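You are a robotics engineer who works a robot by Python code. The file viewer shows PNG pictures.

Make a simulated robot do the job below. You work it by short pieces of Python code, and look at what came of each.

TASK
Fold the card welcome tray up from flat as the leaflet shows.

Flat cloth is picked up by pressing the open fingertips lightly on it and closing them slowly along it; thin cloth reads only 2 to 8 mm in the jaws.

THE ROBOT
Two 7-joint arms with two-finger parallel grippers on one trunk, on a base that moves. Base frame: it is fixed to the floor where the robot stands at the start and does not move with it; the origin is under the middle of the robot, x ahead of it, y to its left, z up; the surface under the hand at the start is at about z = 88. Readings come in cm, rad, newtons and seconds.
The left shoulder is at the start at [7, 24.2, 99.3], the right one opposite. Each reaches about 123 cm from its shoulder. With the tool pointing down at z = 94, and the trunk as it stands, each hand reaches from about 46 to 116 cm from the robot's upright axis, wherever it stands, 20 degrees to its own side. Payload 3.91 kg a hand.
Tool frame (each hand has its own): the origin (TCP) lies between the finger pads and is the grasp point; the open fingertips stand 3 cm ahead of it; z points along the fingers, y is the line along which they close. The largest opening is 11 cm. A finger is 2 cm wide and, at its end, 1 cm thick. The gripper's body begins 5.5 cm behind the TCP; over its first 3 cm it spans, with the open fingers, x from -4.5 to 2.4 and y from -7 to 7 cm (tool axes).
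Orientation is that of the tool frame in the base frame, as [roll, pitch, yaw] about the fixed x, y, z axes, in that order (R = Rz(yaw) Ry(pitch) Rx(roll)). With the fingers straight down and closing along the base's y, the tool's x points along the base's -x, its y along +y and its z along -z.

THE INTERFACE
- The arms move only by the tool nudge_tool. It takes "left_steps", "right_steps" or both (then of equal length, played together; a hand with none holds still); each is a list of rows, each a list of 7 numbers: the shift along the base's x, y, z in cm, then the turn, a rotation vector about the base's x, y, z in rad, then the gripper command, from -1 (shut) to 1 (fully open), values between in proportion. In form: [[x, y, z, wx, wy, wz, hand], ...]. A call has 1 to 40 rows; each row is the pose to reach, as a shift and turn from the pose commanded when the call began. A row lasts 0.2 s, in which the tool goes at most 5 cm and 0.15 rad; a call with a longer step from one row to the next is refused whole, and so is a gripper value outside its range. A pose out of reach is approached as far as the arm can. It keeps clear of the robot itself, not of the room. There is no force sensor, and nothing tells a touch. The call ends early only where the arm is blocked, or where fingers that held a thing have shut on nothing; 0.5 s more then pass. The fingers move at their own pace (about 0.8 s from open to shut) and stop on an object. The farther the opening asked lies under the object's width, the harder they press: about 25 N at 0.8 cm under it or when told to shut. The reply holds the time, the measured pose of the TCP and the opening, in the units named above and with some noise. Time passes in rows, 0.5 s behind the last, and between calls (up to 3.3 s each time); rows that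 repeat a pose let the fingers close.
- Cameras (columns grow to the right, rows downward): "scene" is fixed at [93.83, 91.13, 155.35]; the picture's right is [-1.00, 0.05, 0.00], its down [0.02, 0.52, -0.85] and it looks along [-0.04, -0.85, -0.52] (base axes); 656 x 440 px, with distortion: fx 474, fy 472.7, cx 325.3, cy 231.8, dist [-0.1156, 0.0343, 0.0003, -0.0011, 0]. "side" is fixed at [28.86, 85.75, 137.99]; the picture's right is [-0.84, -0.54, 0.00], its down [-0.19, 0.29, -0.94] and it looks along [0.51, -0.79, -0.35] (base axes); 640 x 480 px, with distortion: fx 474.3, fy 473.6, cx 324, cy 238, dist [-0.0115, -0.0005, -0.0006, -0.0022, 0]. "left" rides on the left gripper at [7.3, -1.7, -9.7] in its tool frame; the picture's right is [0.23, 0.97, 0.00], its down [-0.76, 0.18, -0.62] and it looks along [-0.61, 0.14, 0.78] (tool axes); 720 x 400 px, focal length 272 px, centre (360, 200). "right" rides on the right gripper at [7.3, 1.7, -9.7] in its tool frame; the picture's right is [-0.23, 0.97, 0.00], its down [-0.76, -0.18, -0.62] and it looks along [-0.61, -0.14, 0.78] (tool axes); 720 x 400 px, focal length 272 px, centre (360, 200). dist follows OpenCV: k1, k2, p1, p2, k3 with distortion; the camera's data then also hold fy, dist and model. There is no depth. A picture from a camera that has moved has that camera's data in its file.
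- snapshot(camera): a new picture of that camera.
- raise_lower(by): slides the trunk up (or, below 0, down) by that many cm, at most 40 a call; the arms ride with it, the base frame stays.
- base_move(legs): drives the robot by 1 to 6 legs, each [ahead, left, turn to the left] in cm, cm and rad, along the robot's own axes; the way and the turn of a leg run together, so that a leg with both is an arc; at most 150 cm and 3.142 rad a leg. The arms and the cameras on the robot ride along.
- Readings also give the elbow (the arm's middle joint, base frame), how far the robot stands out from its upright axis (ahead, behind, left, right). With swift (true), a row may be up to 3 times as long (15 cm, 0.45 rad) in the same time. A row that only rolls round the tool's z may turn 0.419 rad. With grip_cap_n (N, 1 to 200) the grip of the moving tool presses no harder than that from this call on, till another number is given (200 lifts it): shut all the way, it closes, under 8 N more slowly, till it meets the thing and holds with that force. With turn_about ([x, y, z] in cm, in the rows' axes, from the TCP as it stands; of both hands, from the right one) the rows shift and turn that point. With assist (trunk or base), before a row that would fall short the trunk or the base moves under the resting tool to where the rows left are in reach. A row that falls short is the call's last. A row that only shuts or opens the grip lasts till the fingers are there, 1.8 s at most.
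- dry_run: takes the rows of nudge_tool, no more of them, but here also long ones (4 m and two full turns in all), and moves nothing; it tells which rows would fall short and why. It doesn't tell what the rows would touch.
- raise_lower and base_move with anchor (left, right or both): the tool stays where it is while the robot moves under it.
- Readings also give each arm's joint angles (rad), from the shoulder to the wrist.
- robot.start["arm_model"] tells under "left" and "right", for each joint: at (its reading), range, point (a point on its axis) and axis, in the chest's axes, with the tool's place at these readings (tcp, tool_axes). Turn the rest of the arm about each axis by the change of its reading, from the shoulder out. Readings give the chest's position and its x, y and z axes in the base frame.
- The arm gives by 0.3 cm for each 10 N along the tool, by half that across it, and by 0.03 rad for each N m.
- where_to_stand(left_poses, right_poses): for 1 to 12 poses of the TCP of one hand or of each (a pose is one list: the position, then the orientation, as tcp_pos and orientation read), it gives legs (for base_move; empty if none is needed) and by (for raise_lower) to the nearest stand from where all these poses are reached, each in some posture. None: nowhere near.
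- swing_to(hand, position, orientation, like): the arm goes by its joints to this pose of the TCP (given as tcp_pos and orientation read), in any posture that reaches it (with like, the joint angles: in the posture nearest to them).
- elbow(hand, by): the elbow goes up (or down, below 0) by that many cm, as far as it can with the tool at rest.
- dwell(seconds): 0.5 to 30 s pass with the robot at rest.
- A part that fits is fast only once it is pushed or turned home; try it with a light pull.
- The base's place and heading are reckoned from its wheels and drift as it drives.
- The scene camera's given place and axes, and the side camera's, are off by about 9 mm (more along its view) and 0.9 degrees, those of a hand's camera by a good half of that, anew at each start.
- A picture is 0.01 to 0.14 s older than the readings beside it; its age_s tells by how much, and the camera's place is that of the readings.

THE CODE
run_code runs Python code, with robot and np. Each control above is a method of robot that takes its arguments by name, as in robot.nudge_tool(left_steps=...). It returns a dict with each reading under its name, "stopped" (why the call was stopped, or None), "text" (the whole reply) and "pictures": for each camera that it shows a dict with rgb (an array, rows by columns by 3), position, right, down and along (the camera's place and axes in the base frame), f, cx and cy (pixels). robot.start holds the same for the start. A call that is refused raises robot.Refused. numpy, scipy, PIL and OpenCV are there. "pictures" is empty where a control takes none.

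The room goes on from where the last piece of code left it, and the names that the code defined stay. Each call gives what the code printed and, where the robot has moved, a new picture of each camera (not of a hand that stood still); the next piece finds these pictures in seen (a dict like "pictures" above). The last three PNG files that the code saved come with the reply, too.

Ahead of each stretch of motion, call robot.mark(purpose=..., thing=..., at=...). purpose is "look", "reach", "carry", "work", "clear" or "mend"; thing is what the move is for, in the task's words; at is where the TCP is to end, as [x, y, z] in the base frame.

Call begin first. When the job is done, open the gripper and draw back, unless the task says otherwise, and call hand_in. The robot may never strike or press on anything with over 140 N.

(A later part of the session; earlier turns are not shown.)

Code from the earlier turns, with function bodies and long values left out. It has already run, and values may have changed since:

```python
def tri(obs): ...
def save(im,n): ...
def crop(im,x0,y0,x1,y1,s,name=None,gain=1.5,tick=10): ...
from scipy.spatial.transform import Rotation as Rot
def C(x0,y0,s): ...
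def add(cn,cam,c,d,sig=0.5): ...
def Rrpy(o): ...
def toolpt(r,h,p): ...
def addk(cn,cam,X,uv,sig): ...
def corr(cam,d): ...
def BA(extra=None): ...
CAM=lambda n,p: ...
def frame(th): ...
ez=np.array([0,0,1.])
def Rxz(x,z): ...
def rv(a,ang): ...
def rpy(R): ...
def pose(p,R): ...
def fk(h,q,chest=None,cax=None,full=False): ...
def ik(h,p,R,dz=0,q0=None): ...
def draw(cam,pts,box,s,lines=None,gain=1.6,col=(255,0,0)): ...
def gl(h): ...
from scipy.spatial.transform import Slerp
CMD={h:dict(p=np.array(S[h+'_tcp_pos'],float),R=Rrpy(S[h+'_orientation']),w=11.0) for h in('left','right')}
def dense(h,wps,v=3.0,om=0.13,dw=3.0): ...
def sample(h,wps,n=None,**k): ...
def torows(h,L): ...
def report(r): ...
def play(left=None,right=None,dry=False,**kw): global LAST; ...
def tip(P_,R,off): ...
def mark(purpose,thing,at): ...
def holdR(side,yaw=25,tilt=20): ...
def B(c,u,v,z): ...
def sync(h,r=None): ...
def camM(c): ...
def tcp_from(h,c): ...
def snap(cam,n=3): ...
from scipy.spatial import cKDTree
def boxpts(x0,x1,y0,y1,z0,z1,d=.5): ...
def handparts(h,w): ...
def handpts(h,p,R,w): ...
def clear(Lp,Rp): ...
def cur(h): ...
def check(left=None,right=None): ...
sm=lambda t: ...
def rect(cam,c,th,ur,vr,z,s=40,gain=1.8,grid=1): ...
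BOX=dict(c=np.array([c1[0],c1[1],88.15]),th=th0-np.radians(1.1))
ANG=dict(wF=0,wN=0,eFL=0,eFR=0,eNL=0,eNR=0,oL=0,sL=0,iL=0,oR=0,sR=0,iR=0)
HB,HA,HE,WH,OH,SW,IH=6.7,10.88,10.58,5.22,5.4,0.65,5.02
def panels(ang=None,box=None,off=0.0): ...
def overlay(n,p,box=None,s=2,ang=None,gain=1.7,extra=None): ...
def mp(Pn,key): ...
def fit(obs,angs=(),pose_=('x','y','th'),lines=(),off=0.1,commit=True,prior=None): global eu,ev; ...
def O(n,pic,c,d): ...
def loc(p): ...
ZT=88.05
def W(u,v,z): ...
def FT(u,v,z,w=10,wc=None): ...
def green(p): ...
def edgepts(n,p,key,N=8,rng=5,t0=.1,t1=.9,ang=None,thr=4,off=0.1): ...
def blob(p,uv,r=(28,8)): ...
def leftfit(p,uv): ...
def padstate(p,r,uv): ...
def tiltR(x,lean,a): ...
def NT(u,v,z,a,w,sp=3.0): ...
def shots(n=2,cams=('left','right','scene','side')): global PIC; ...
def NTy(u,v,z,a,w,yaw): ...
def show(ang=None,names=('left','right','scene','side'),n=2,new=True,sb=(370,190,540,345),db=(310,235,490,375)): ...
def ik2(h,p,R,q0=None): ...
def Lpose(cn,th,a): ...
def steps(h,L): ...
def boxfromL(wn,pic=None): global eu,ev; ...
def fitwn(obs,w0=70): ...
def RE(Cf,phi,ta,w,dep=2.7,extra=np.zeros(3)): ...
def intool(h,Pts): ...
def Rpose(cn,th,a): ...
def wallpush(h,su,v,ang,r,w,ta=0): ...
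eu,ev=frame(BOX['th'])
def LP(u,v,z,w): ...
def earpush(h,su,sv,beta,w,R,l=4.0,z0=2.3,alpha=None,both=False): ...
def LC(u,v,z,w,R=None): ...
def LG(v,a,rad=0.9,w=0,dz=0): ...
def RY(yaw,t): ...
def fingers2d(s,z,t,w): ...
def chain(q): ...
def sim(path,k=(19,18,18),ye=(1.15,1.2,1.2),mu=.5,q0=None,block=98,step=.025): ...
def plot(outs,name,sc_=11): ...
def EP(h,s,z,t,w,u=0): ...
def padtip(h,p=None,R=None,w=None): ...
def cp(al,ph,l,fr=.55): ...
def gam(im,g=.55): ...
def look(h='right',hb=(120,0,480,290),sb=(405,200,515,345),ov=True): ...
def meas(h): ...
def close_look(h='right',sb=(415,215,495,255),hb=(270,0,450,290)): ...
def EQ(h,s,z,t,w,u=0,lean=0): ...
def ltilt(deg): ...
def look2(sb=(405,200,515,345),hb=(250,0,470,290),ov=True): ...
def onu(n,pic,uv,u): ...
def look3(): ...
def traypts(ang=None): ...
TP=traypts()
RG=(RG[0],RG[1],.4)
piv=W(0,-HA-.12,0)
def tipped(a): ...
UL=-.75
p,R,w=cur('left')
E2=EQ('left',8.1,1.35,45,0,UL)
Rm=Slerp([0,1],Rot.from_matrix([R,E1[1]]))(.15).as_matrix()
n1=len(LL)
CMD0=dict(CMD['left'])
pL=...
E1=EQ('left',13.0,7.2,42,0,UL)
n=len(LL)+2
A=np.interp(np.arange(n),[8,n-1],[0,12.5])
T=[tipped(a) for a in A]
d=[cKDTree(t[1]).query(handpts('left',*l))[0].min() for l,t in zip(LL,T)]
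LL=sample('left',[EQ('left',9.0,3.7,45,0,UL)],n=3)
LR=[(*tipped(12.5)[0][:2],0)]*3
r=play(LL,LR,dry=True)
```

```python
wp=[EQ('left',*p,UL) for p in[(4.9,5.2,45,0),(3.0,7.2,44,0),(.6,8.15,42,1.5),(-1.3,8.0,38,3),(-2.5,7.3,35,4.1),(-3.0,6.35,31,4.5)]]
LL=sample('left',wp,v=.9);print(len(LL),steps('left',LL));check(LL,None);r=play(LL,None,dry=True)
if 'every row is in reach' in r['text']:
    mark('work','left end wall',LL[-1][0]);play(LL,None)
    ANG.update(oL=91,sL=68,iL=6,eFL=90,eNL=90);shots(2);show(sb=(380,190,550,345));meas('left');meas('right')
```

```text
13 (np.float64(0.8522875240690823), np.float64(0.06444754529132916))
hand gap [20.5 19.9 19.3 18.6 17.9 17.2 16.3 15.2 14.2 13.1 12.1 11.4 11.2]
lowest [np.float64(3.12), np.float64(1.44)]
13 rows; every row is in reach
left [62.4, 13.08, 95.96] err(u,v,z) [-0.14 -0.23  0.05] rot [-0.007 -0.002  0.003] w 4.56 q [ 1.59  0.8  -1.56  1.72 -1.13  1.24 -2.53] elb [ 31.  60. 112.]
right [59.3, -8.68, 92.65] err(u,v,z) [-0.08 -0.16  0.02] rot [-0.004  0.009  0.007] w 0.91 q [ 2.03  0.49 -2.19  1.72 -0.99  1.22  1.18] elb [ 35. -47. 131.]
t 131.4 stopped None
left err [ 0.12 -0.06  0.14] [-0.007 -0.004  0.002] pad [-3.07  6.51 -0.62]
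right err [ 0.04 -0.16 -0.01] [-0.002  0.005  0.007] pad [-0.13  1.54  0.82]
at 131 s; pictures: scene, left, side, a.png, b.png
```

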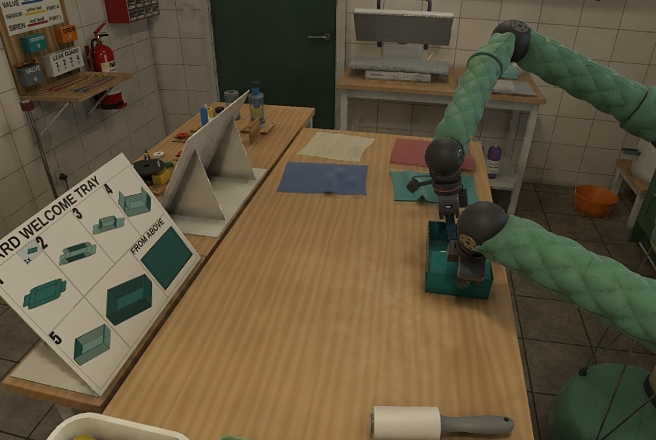

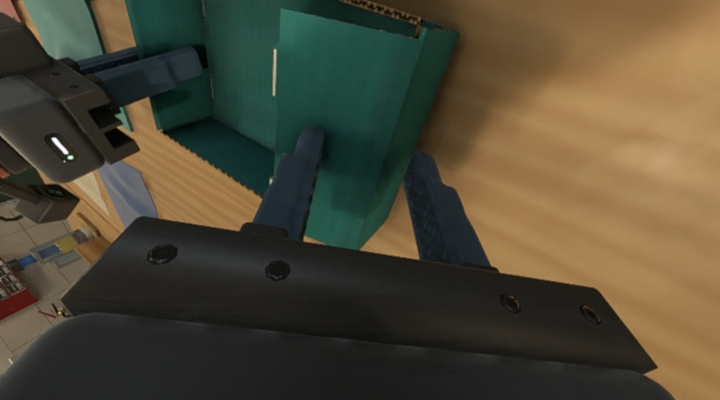

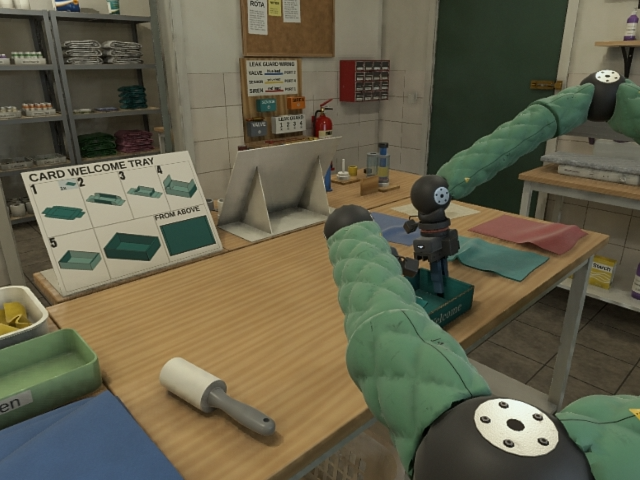

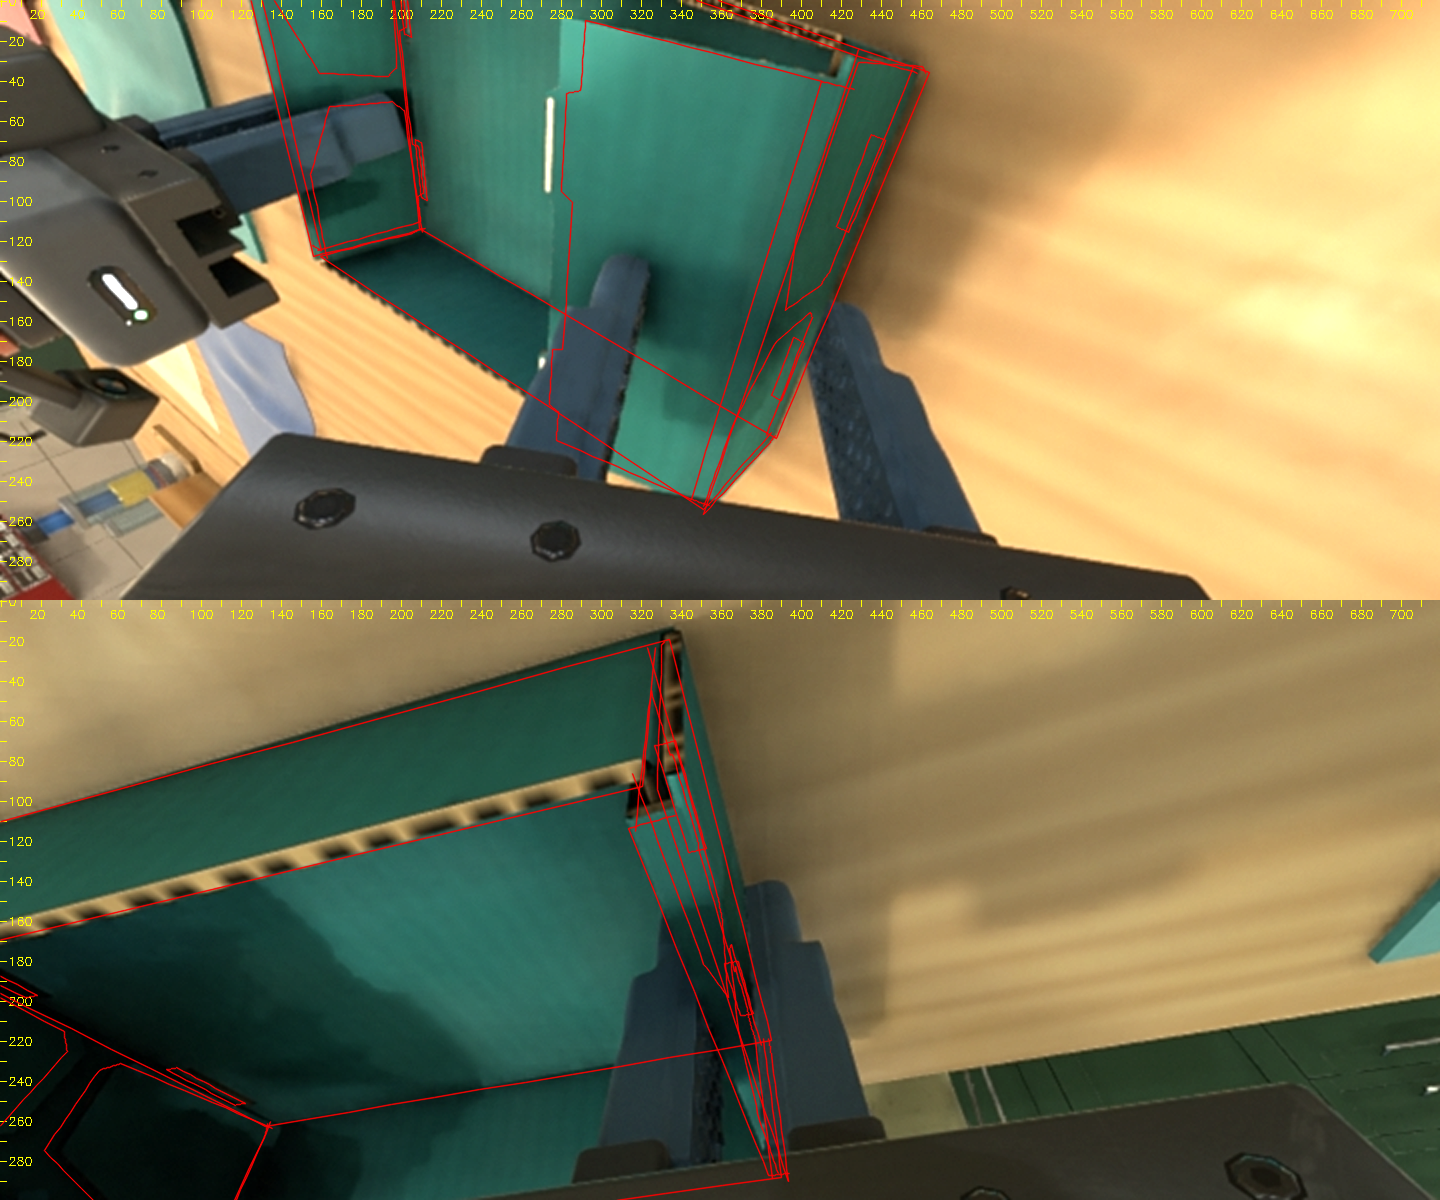

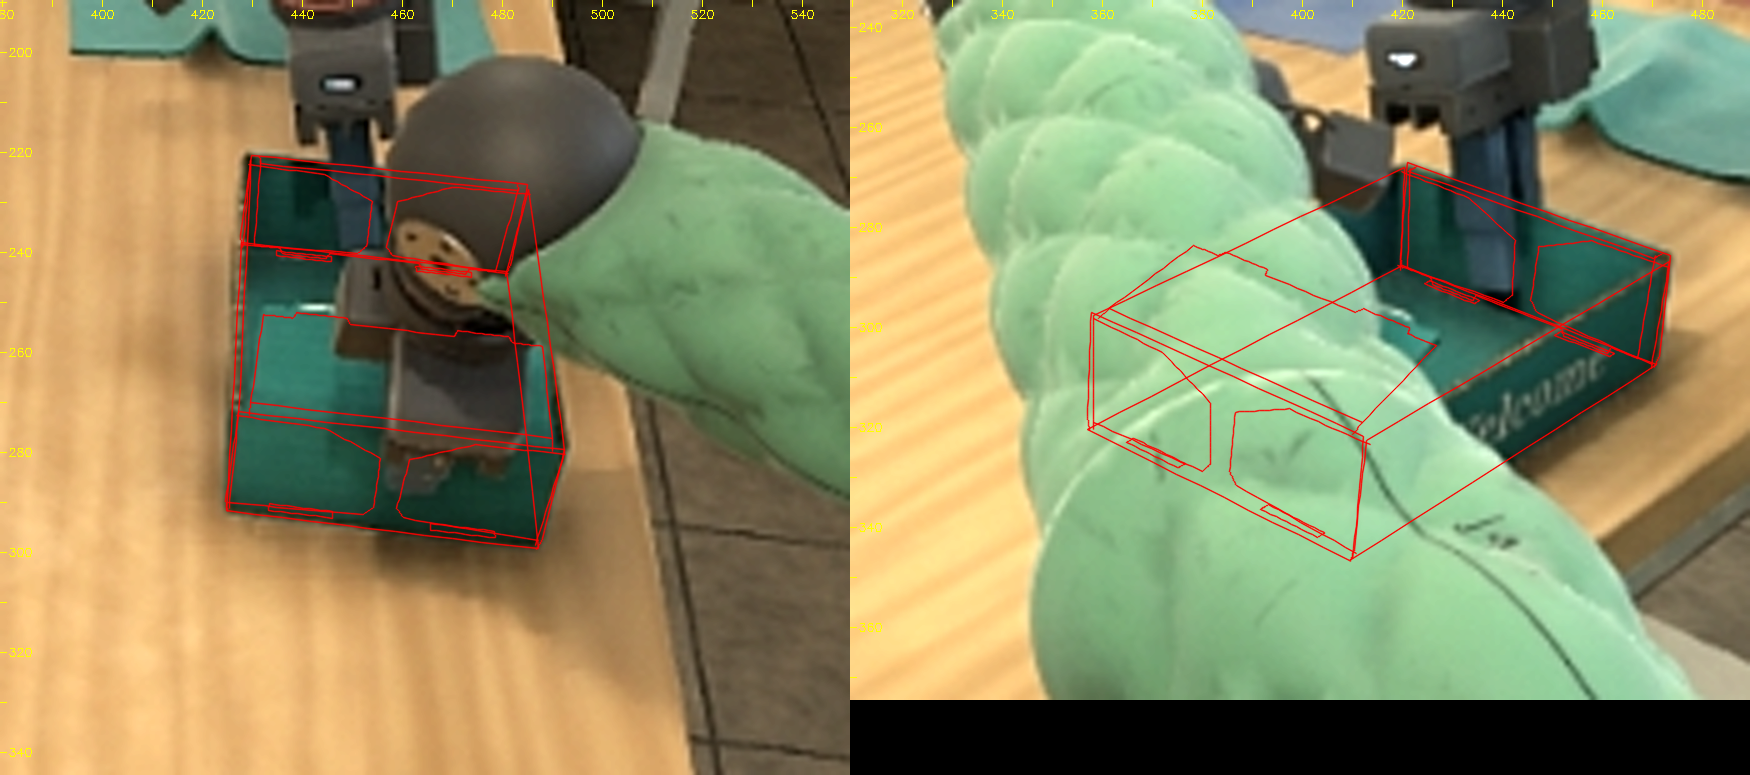

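```python
shots(10)
a=gam(draw(CAM('right',PIC['right']),None,(0,170,200,340),4,[],gain=4),.6);b=gam(overlay('right',PIC['right'],(0,170,200,340),4,gain=4),.6)
save(np.hstack([a,b]),'a.png')
save(draw(CAM('left',PIC['left']),None,(110,0,480,260),4,[],gain=2.4),'b.png')
save(draw(CAM('right',PIC['right']),None,(295,5,375,135),8,[],gain=3),'c.png')
```

```text
at 131 s; pictures: a.png, b.png, c.png
```

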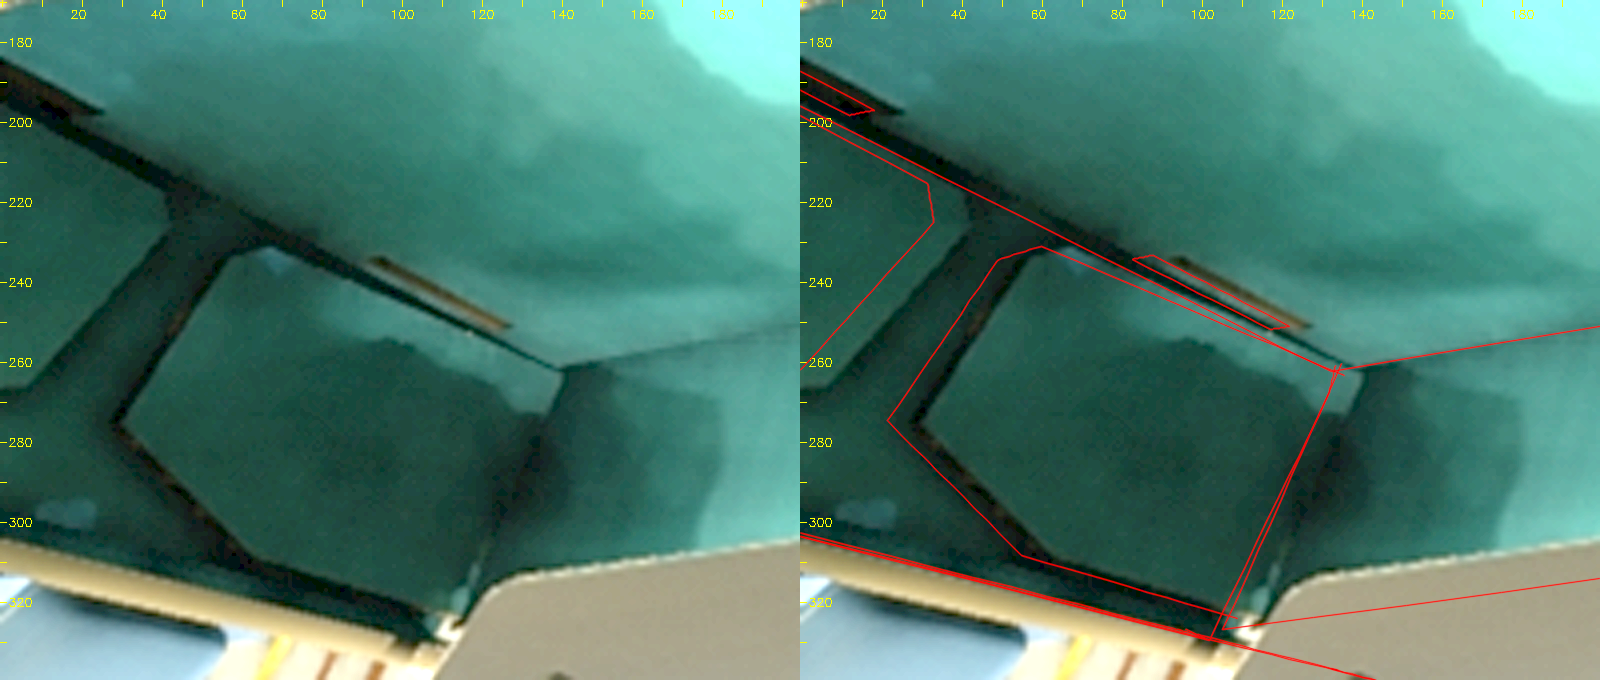

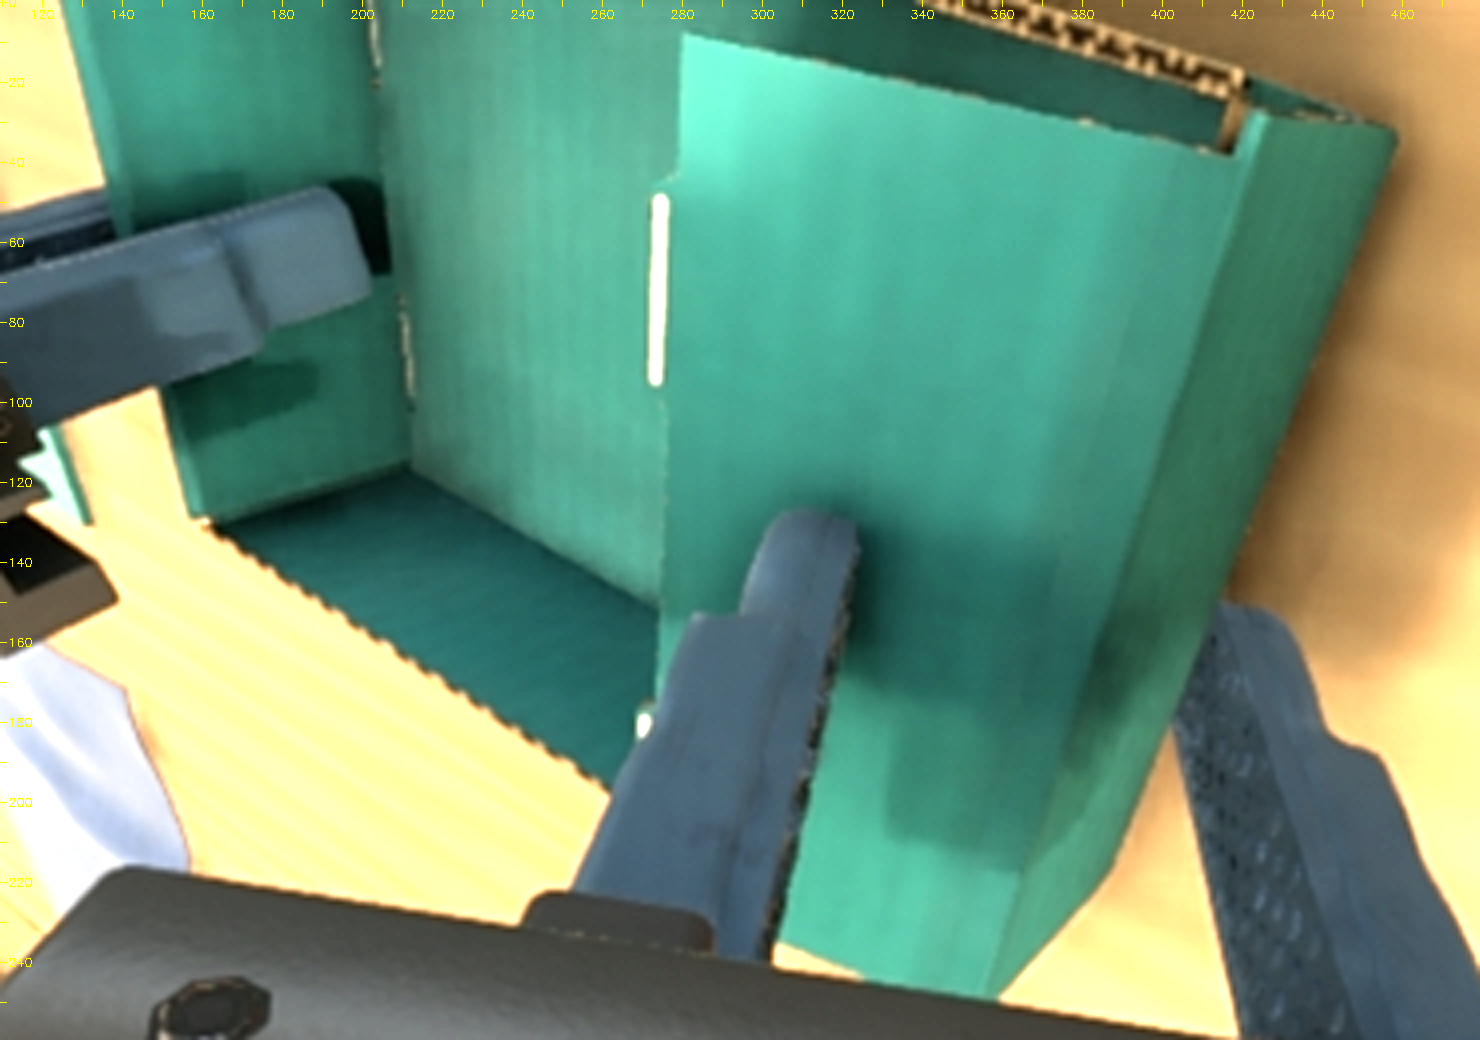

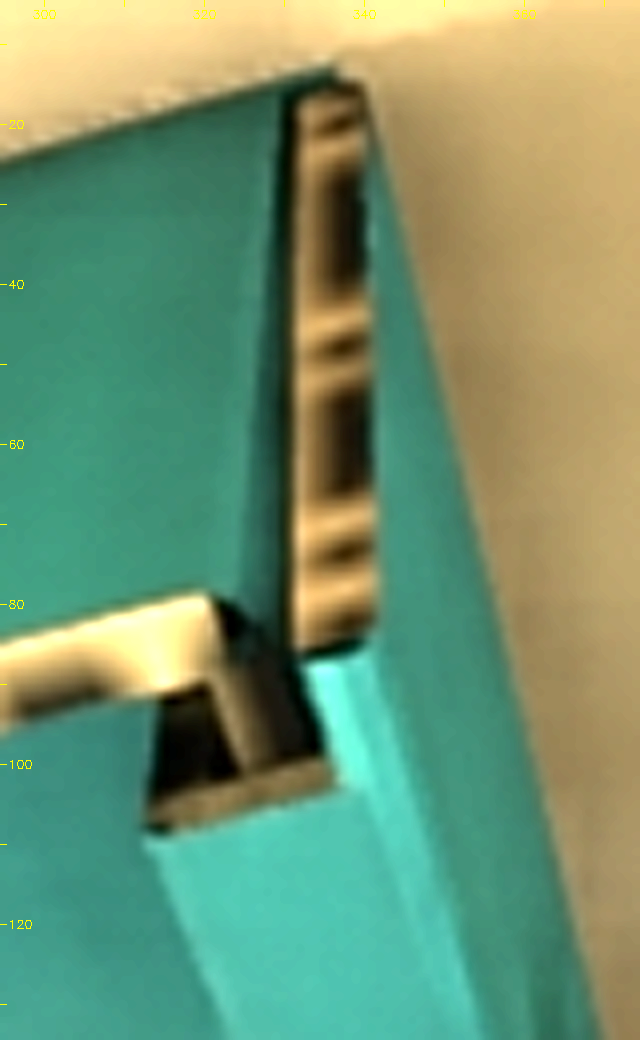

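```python
cl=C(110,0,4);cr=C(0,170,4);cc=C(295,5,8)
obs=O('left',PIC['left'],cl,{('iL',10):(683,32),('oL',3):(1258,110),('oL',5):(1390,132),('oL',0):(1112,865),('oR',2):(196,519)})
obs+=O('right',PIC['right'],cr,{('slotFL',0):(106,112),('slotNL',0):(383,256),('slotNL',1):(512,325)})+O('right',PIC['right'],cc,{('oR',2):(335,650),('oR',1):(330,90)})
a,b=fit(obs,('oL','sL'),('x','y','th'),off=0,commit=False)
if np.linalg.norm(b['c']-BOX['c'])<.45 and abs(b['th']-BOX['th'])<.025:
    fit(obs,('oL','sL'),('x','y','th'),off=0);meas('left');print(padtip('left'))
UL=float(padtip('left')[2])
wp=[(*EQ('left',s,z,t,w,UL,ln),v) for s,z,t,w,ln,v in[(-2.8,5.6,28,4.4,0,.45),(-2.7,4.9,25,4.1,0,.3),(-2.45,4.1,19,3.5,0,.25),(-1.95,3.35,10,2.7,-4,.25),(-1.35,2.7,1,1.9,-9,.25),(-.72,2.15,-5,1.12,-12,.25)]]
LL=sample('left',wp,om=.07);LL+=[(LL[-1][0]-ez*.15,LL[-1][1],.8)]*3;print(len(LL),steps('left',LL),np.round([l[2] for l in LL],2));check(LL,None);r=play(LL,None,dry=True)
```

```text
c [60.542  1.824 88.15 ] th -13.22 {'ru': np.float64(0.0), 'rv': np.float64(0.0)} {'oL': 90.7, 'sL': 63.6} res [-0.  -1.   0.5 -1.3  1.3 -0.3 -0.5 -0.1 -2.5 -1.  -1.2 -1.  -1.4 -0.9 -0.4 -0.6  0.1 -0.2  0.2 -0.9]
c [60.542  1.824 88.15 ] th -13.22 {'ru': np.float64(0.0), 'rv': np.float64(0.0)} {'oL': 90.7, 'sL': 63.6} res [-0.  -1.   0.5 -1.3  1.3 -0.3 -0.5 -0.1 -2.5 -1.  -1.2 -1.  -1.4 -0.9 -0.4 -0.6  0.1 -0.2  0.2 -0.9]
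left err [ 0.12 -0.07  0.14] [-0.007 -0.004  0.002] pad [-2.82  6.51 -0.54]
[-2.74  6.35 -0.67]
15 (np.float64(0.4482781839375065), np.float64(0.06973216194583537)) [4.42 4.27 4.07 3.74 3.41 3.09 2.76 2.45 2.14 1.82 1.47 1.12 0.8  0.8  0.8 ]
hand gap [11.3 10.9 10.5 10.   9.4  8.8  8.3  7.8  7.3  6.9  6.4  6.   6.   6.   6. ]
lowest [np.float64(1.82), np.float64(1.44)]
15 rows; every row is in reach
at 131 s; pictures: scene, side
```

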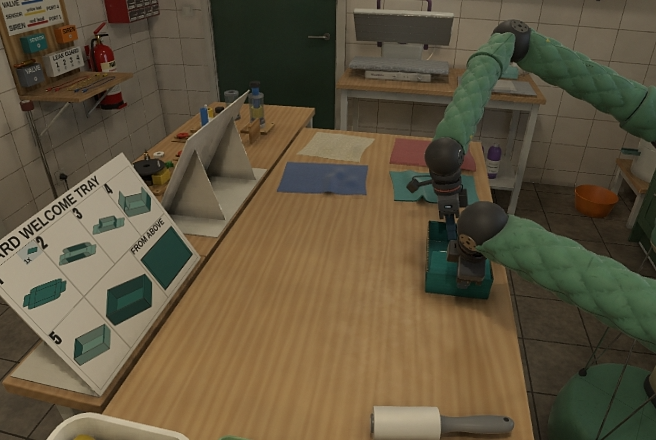

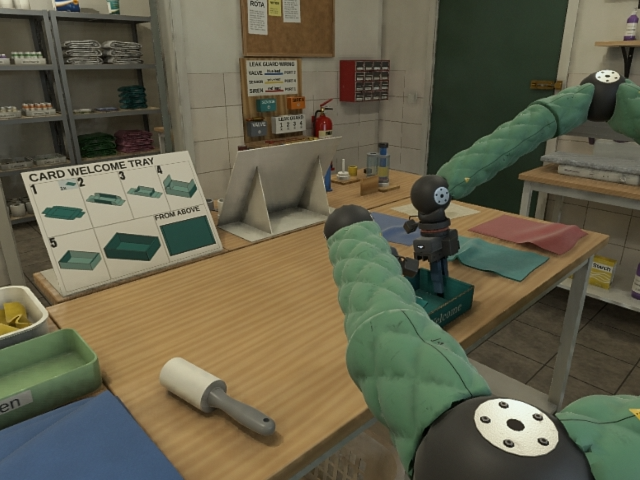

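```python
wp=[(*EQ('left',s,z,t,w,UL,ln),v) for s,z,t,w,ln,v in[(-2.85,5.6,28,4.4,0,.4),(-2.8,4.85,25,4.2,0,.25),(-2.6,4.0,19,3.6,0,.2),(-2.15,3.1,10,2.9,-4,.25),(-1.5,2.35,1,2.0,-9,.25),(-.72,2.0,-5,1.15,-12,.25)]]
LL=sample('left',wp,om=.06);LL+=[(LL[-1][0],LL[-1][1],.82)]*3;print(len(LL),steps('left',LL),np.round([l[2] for l in LL],2));check(LL,None)
mark('work','left inner wall',LL[-1][0]);play(LL,None)
ANG.update(oL=90,sL=70,iL=110)
def look4():
    shots(2);shots(8);meas('left');meas('right')
    a=gam(draw(CAM('right',PIC['right']),None,(0,170,200,340),4,[],gain=3),.7);b=gam(overlay('right',PIC['right'],(0,170,200,340),4,gain=3),.7)
    save(np.hstack([a,b]),'a.png')
    save(np.hstack([draw(CAM('left',PIC['left']),None,(280,0,460,260),4,[],gain=2.6),overlay('left',PIC['left'],(280,0,460,260),4,gain=2.6)]),'b.png')
look4()
```

```text
18 (np.float64(0.3760275767532473), np.float64(0.05640413651298785)) [4.44 4.36 4.28 4.18 3.97 3.75 3.53 3.3  3.07 2.83 2.54 2.26 1.97 1.56 1.15 0.82 0.82 0.82]
hand gap [11.3 11.  10.8 10.5 10.1  9.7  9.3  8.8  8.4  7.9  7.6  7.2  6.8  6.4  6.   6.   6.   6. ]
lowest [np.float64(1.81), np.float64(1.44)]
left [61.59, 11.9, 93.79] err(u,v,z) [ 0.02 -0.42  0.67] rot [-0.037  0.001 -0.007] w 1.99 q [ 1.78  0.69 -1.8   1.88 -1.66  1.35 -2.16] elb [ 34.  56. 119.]
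right [59.21, -8.55, 92.71] err(u,v,z) [-0.19 -0.05  0.08] rot [-0.001  0.009  0.008] w 0.91 q [ 2.02  0.49 -2.19  1.72 -0.99  1.22  1.18] elb [ 35. -47. 131.]
t 135.1 stopped None
left err [ 0.1  -0.47  0.65] [-0.036  0.001 -0.009] pad [-1.14  2.67 -0.58]
right err [ 0.   -0.09 -0.12] [0.004 0.005 0.007] pad [-0.46  1.44  0.63]
at 135 s; pictures: scene, left, side, a.png, b.png
```

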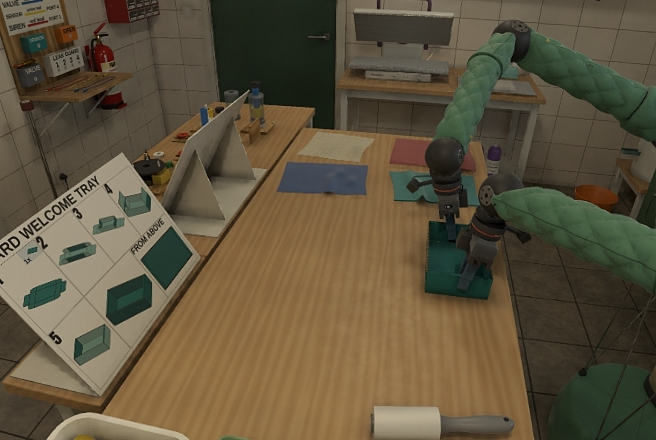

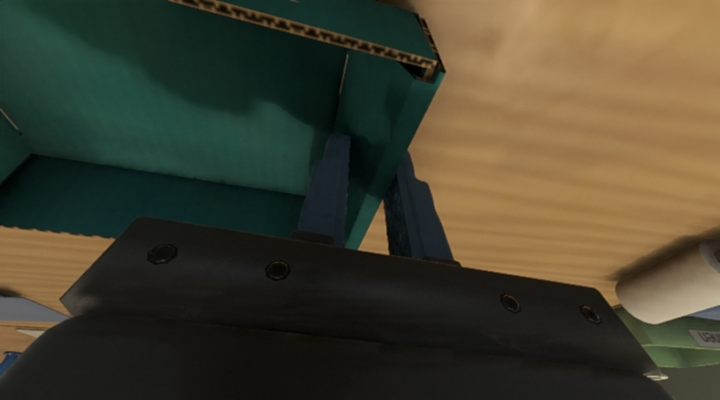

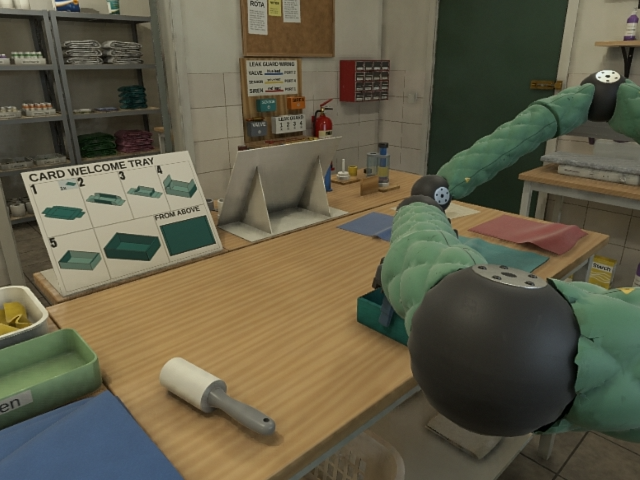

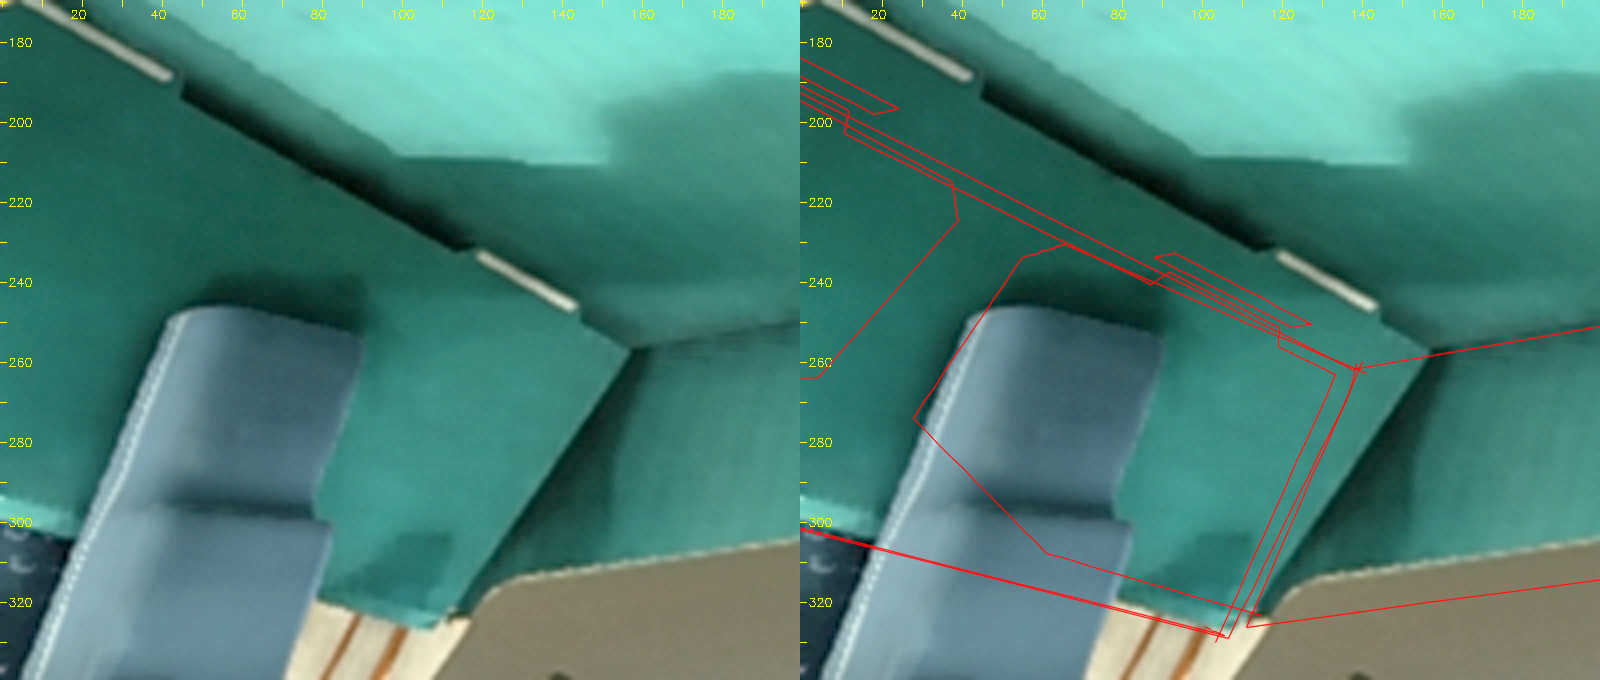

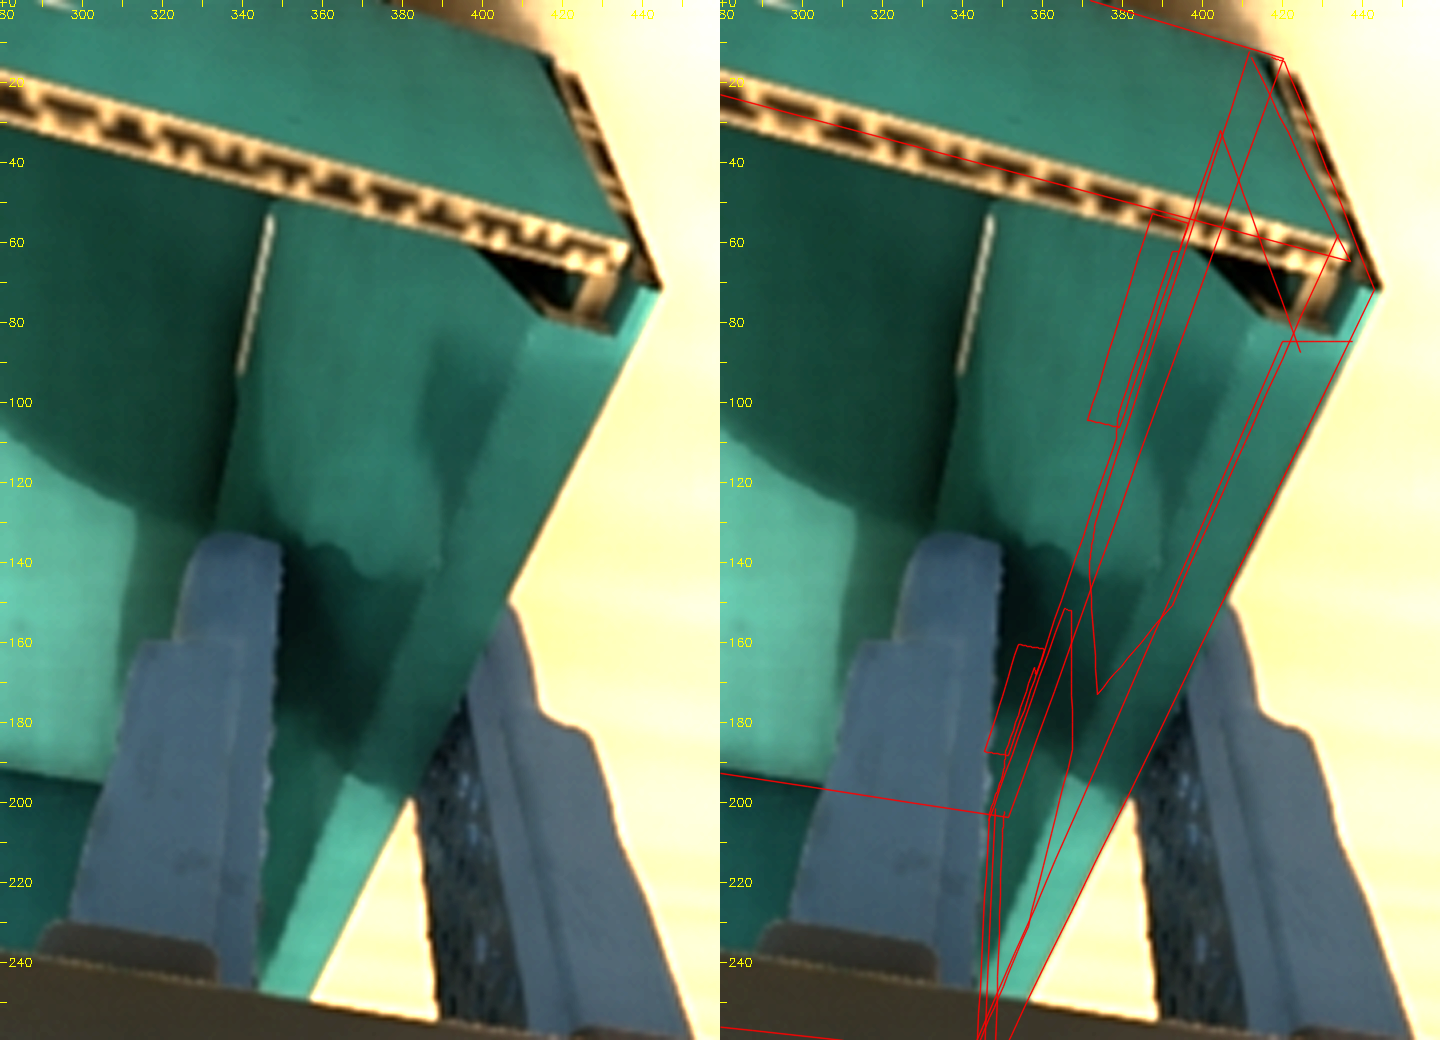

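```python
p,R,w=cur('left')
LL=[(p+ez*d,R,w_) for d,w_ in((.3,.82),(.55,.82),(.75,.82),(.85,.82),(.85,.5),(.85,.5))]
mark('work','left inner wall',LL[-1][0]);play(LL,None);look4()
```

```text
left [61.52, 12.0, 94.14] err(u,v,z) [-0.07 -0.34  0.17] rot [-0.032 -0.001 -0.005] w 1.79 q [ 1.78  0.69 -1.8   1.88 -1.66  1.36 -2.16] elb [ 33.  56. 120.]
right [59.29, -8.48, 92.65] err(u,v,z) [-0.13  0.03  0.02] rot [0.009 0.007 0.005] w 0.91 q [ 2.02  0.5  -2.19  1.72 -0.99  1.21  1.18] elb [ 35. -47. 131.]
t 136.5 stopped None
left err [-0.07 -0.23  0.15] [-0.03   0.002 -0.004] pad [-0.72  3.03 -0.75]
right err [-0.07 -0.03 -0.04] [0.012 0.006 0.007] pad [-0.54  1.52  0.56]
at 137 s; pictures: scene, left, side, a.png, b.png
```

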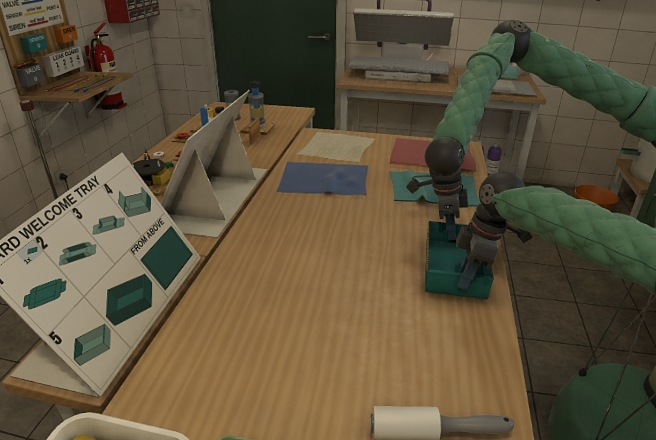

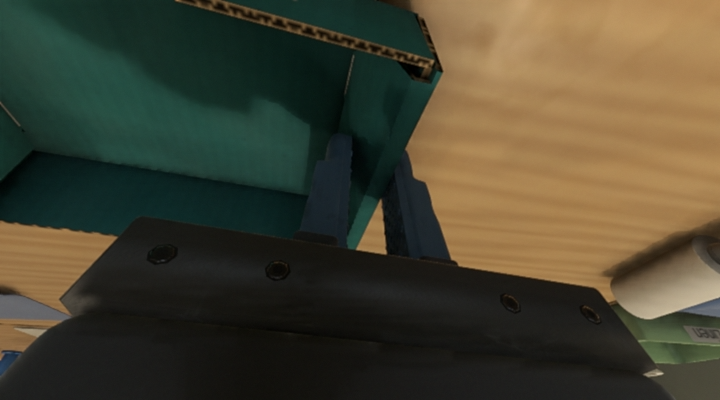

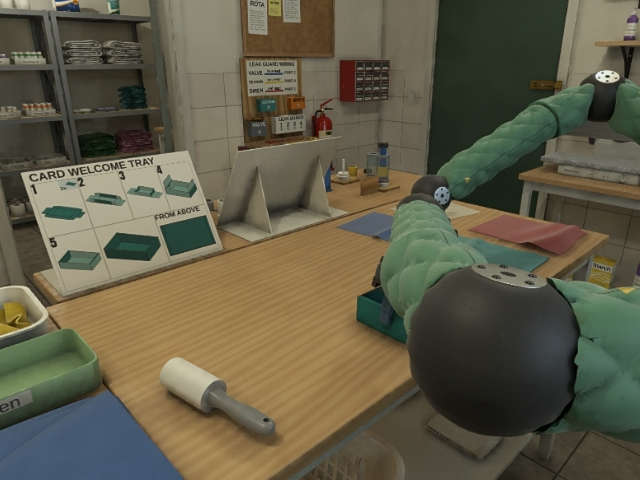

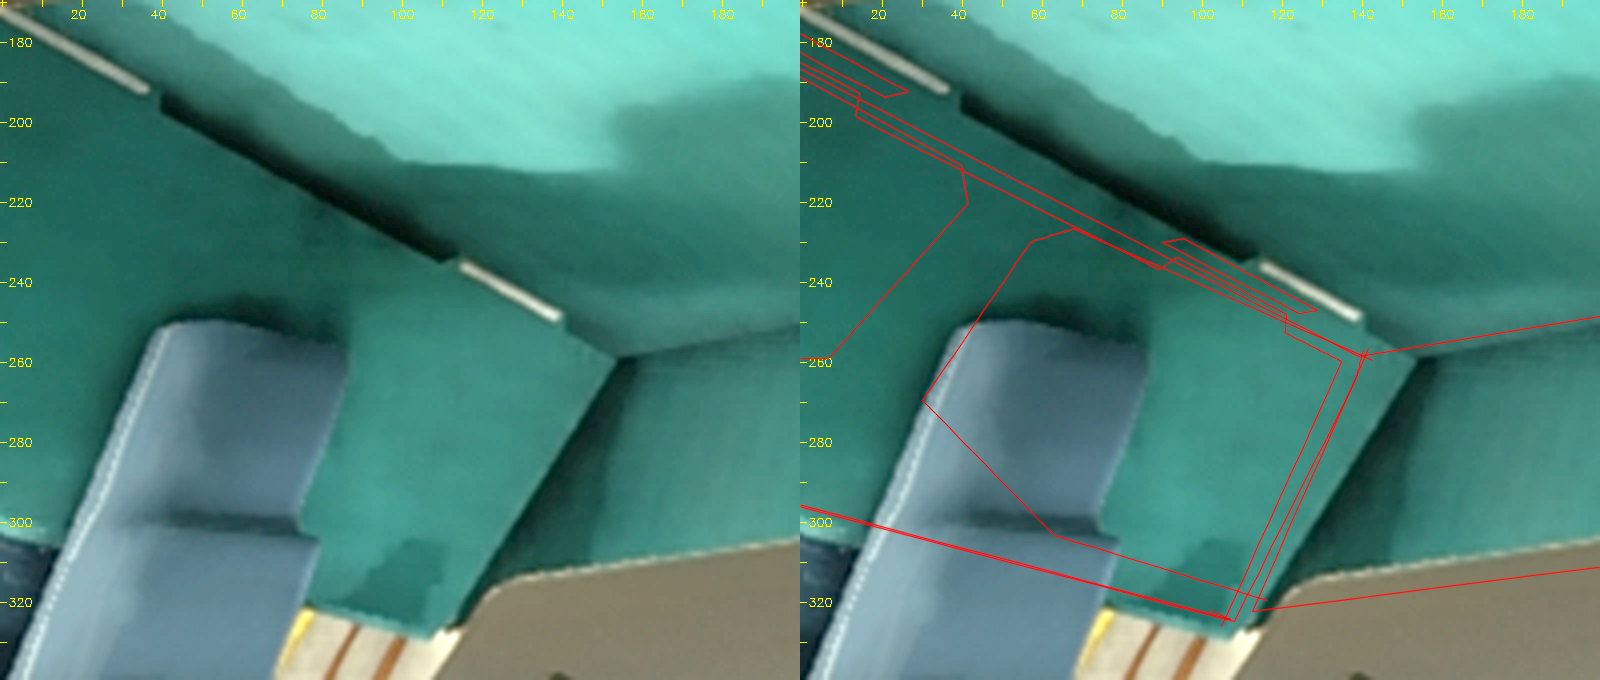

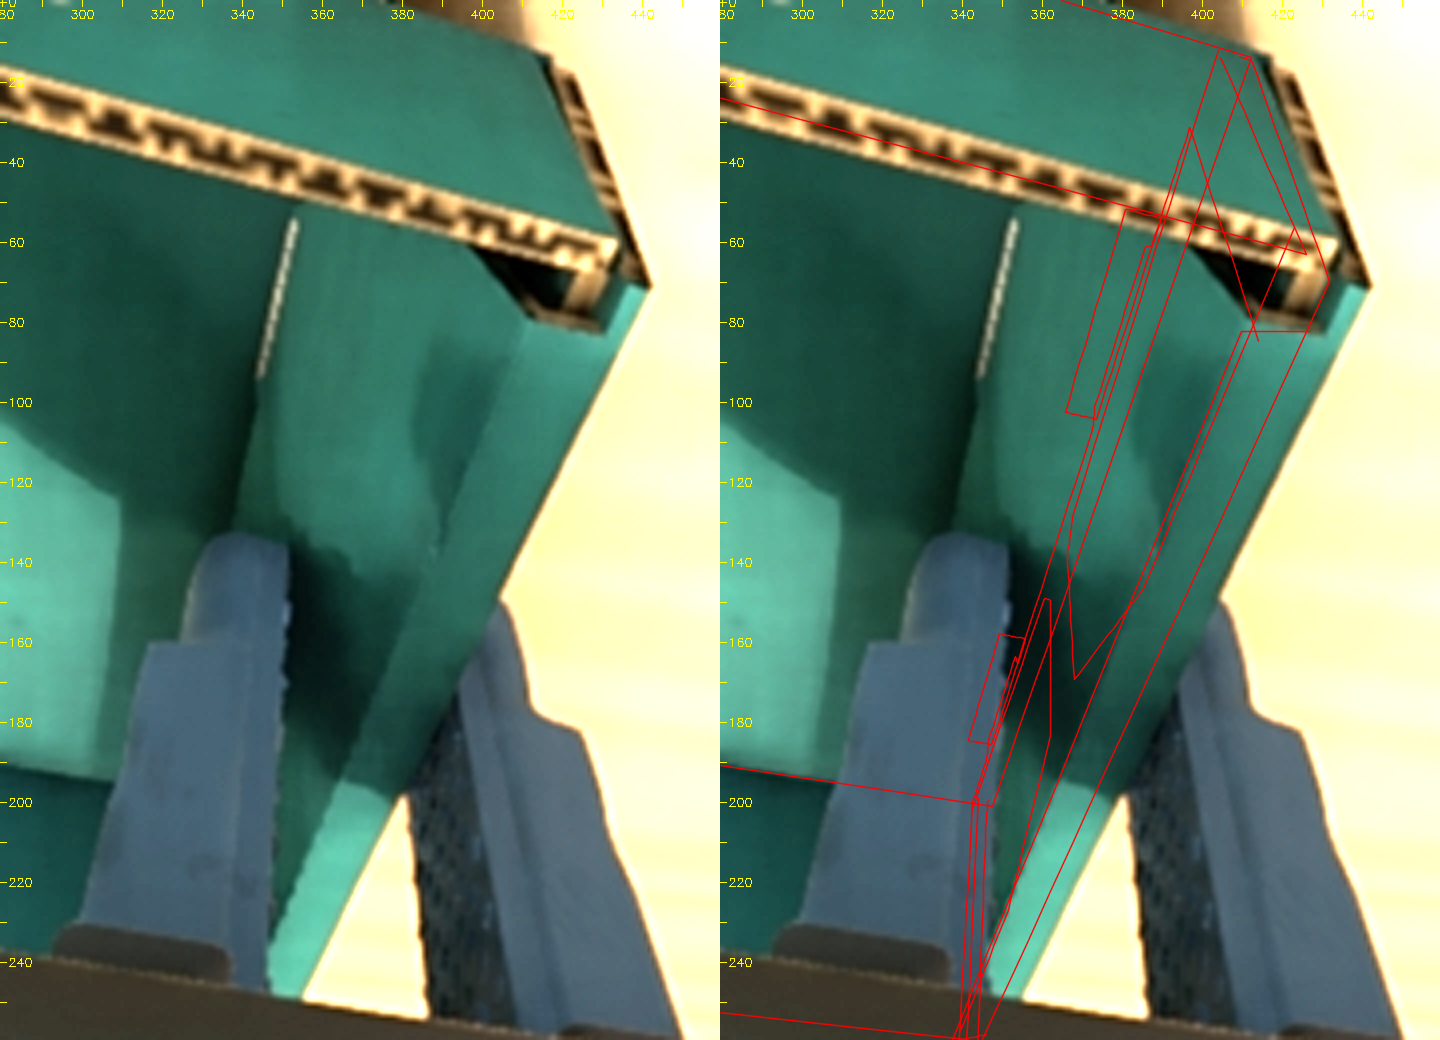

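```python
pts=[(-1.85,2.65,-5,2.4),(-2.05,2.05,-5,2.75),(-2.25,1.4,-5,3.1),(-2.35,.85,-5,3.1),(-2.0,.9,-5,2.5),(-1.55,.95,-4.5,1.9),(-1.1,1.0,-4,1.45),(-.72,1.0,-4,1.15)]
LL=[EQ('left',*p_,UL,-12) for p_ in pts]
for i,w_ in((4,2.2),(5,1.3),(6,.6),(7,.3)): LL[i]=(LL[i][0],LL[i][1],w_)
LL+=[LL[-1]]*2
print(steps('left',LL));check(LL,None)
mark('work','left inner wall',LL[-1][0]);play(LL,None);ANG.update(sL=90,iL=90);look4()
```

```text
(np.float64(0.6356073690051967), np.float64(0.008726646259971637))
hand gap [5.5 5.4 5.4 5.3 5.4 5.6 6.  6.2 6.2 6.2]
lowest [np.float64(0.66), np.float64(1.44)]
left [61.48, 12.23, 92.21] err(u,v,z) [-0.17 -0.18  0.09] rot [-0.015 -0.006 -0.008] w 1.03 q [ 1.76  0.7  -1.8   1.89 -1.69  1.34 -2.16] elb [ 33.  56. 119.]
right [59.25, -8.69, 92.67] err(u,v,z) [-0.12 -0.18  0.04] rot [-0.002  0.009  0.007] w 0.91 q [ 2.03  0.49 -2.19  1.72 -0.99  1.22  1.18] elb [ 35. -47. 131.]
t 139.2 stopped None
left err [-0.14 -0.03  0.16] [-0.015 -0.004 -0.009] pad [-0.37  1.19 -0.8 ]
right err [ 0.05 -0.09 -0.02] [-0.001  0.006  0.008] pad [-0.44  1.53  0.68]
at 139 s; pictures: scene, left, side, a.png, b.png
```

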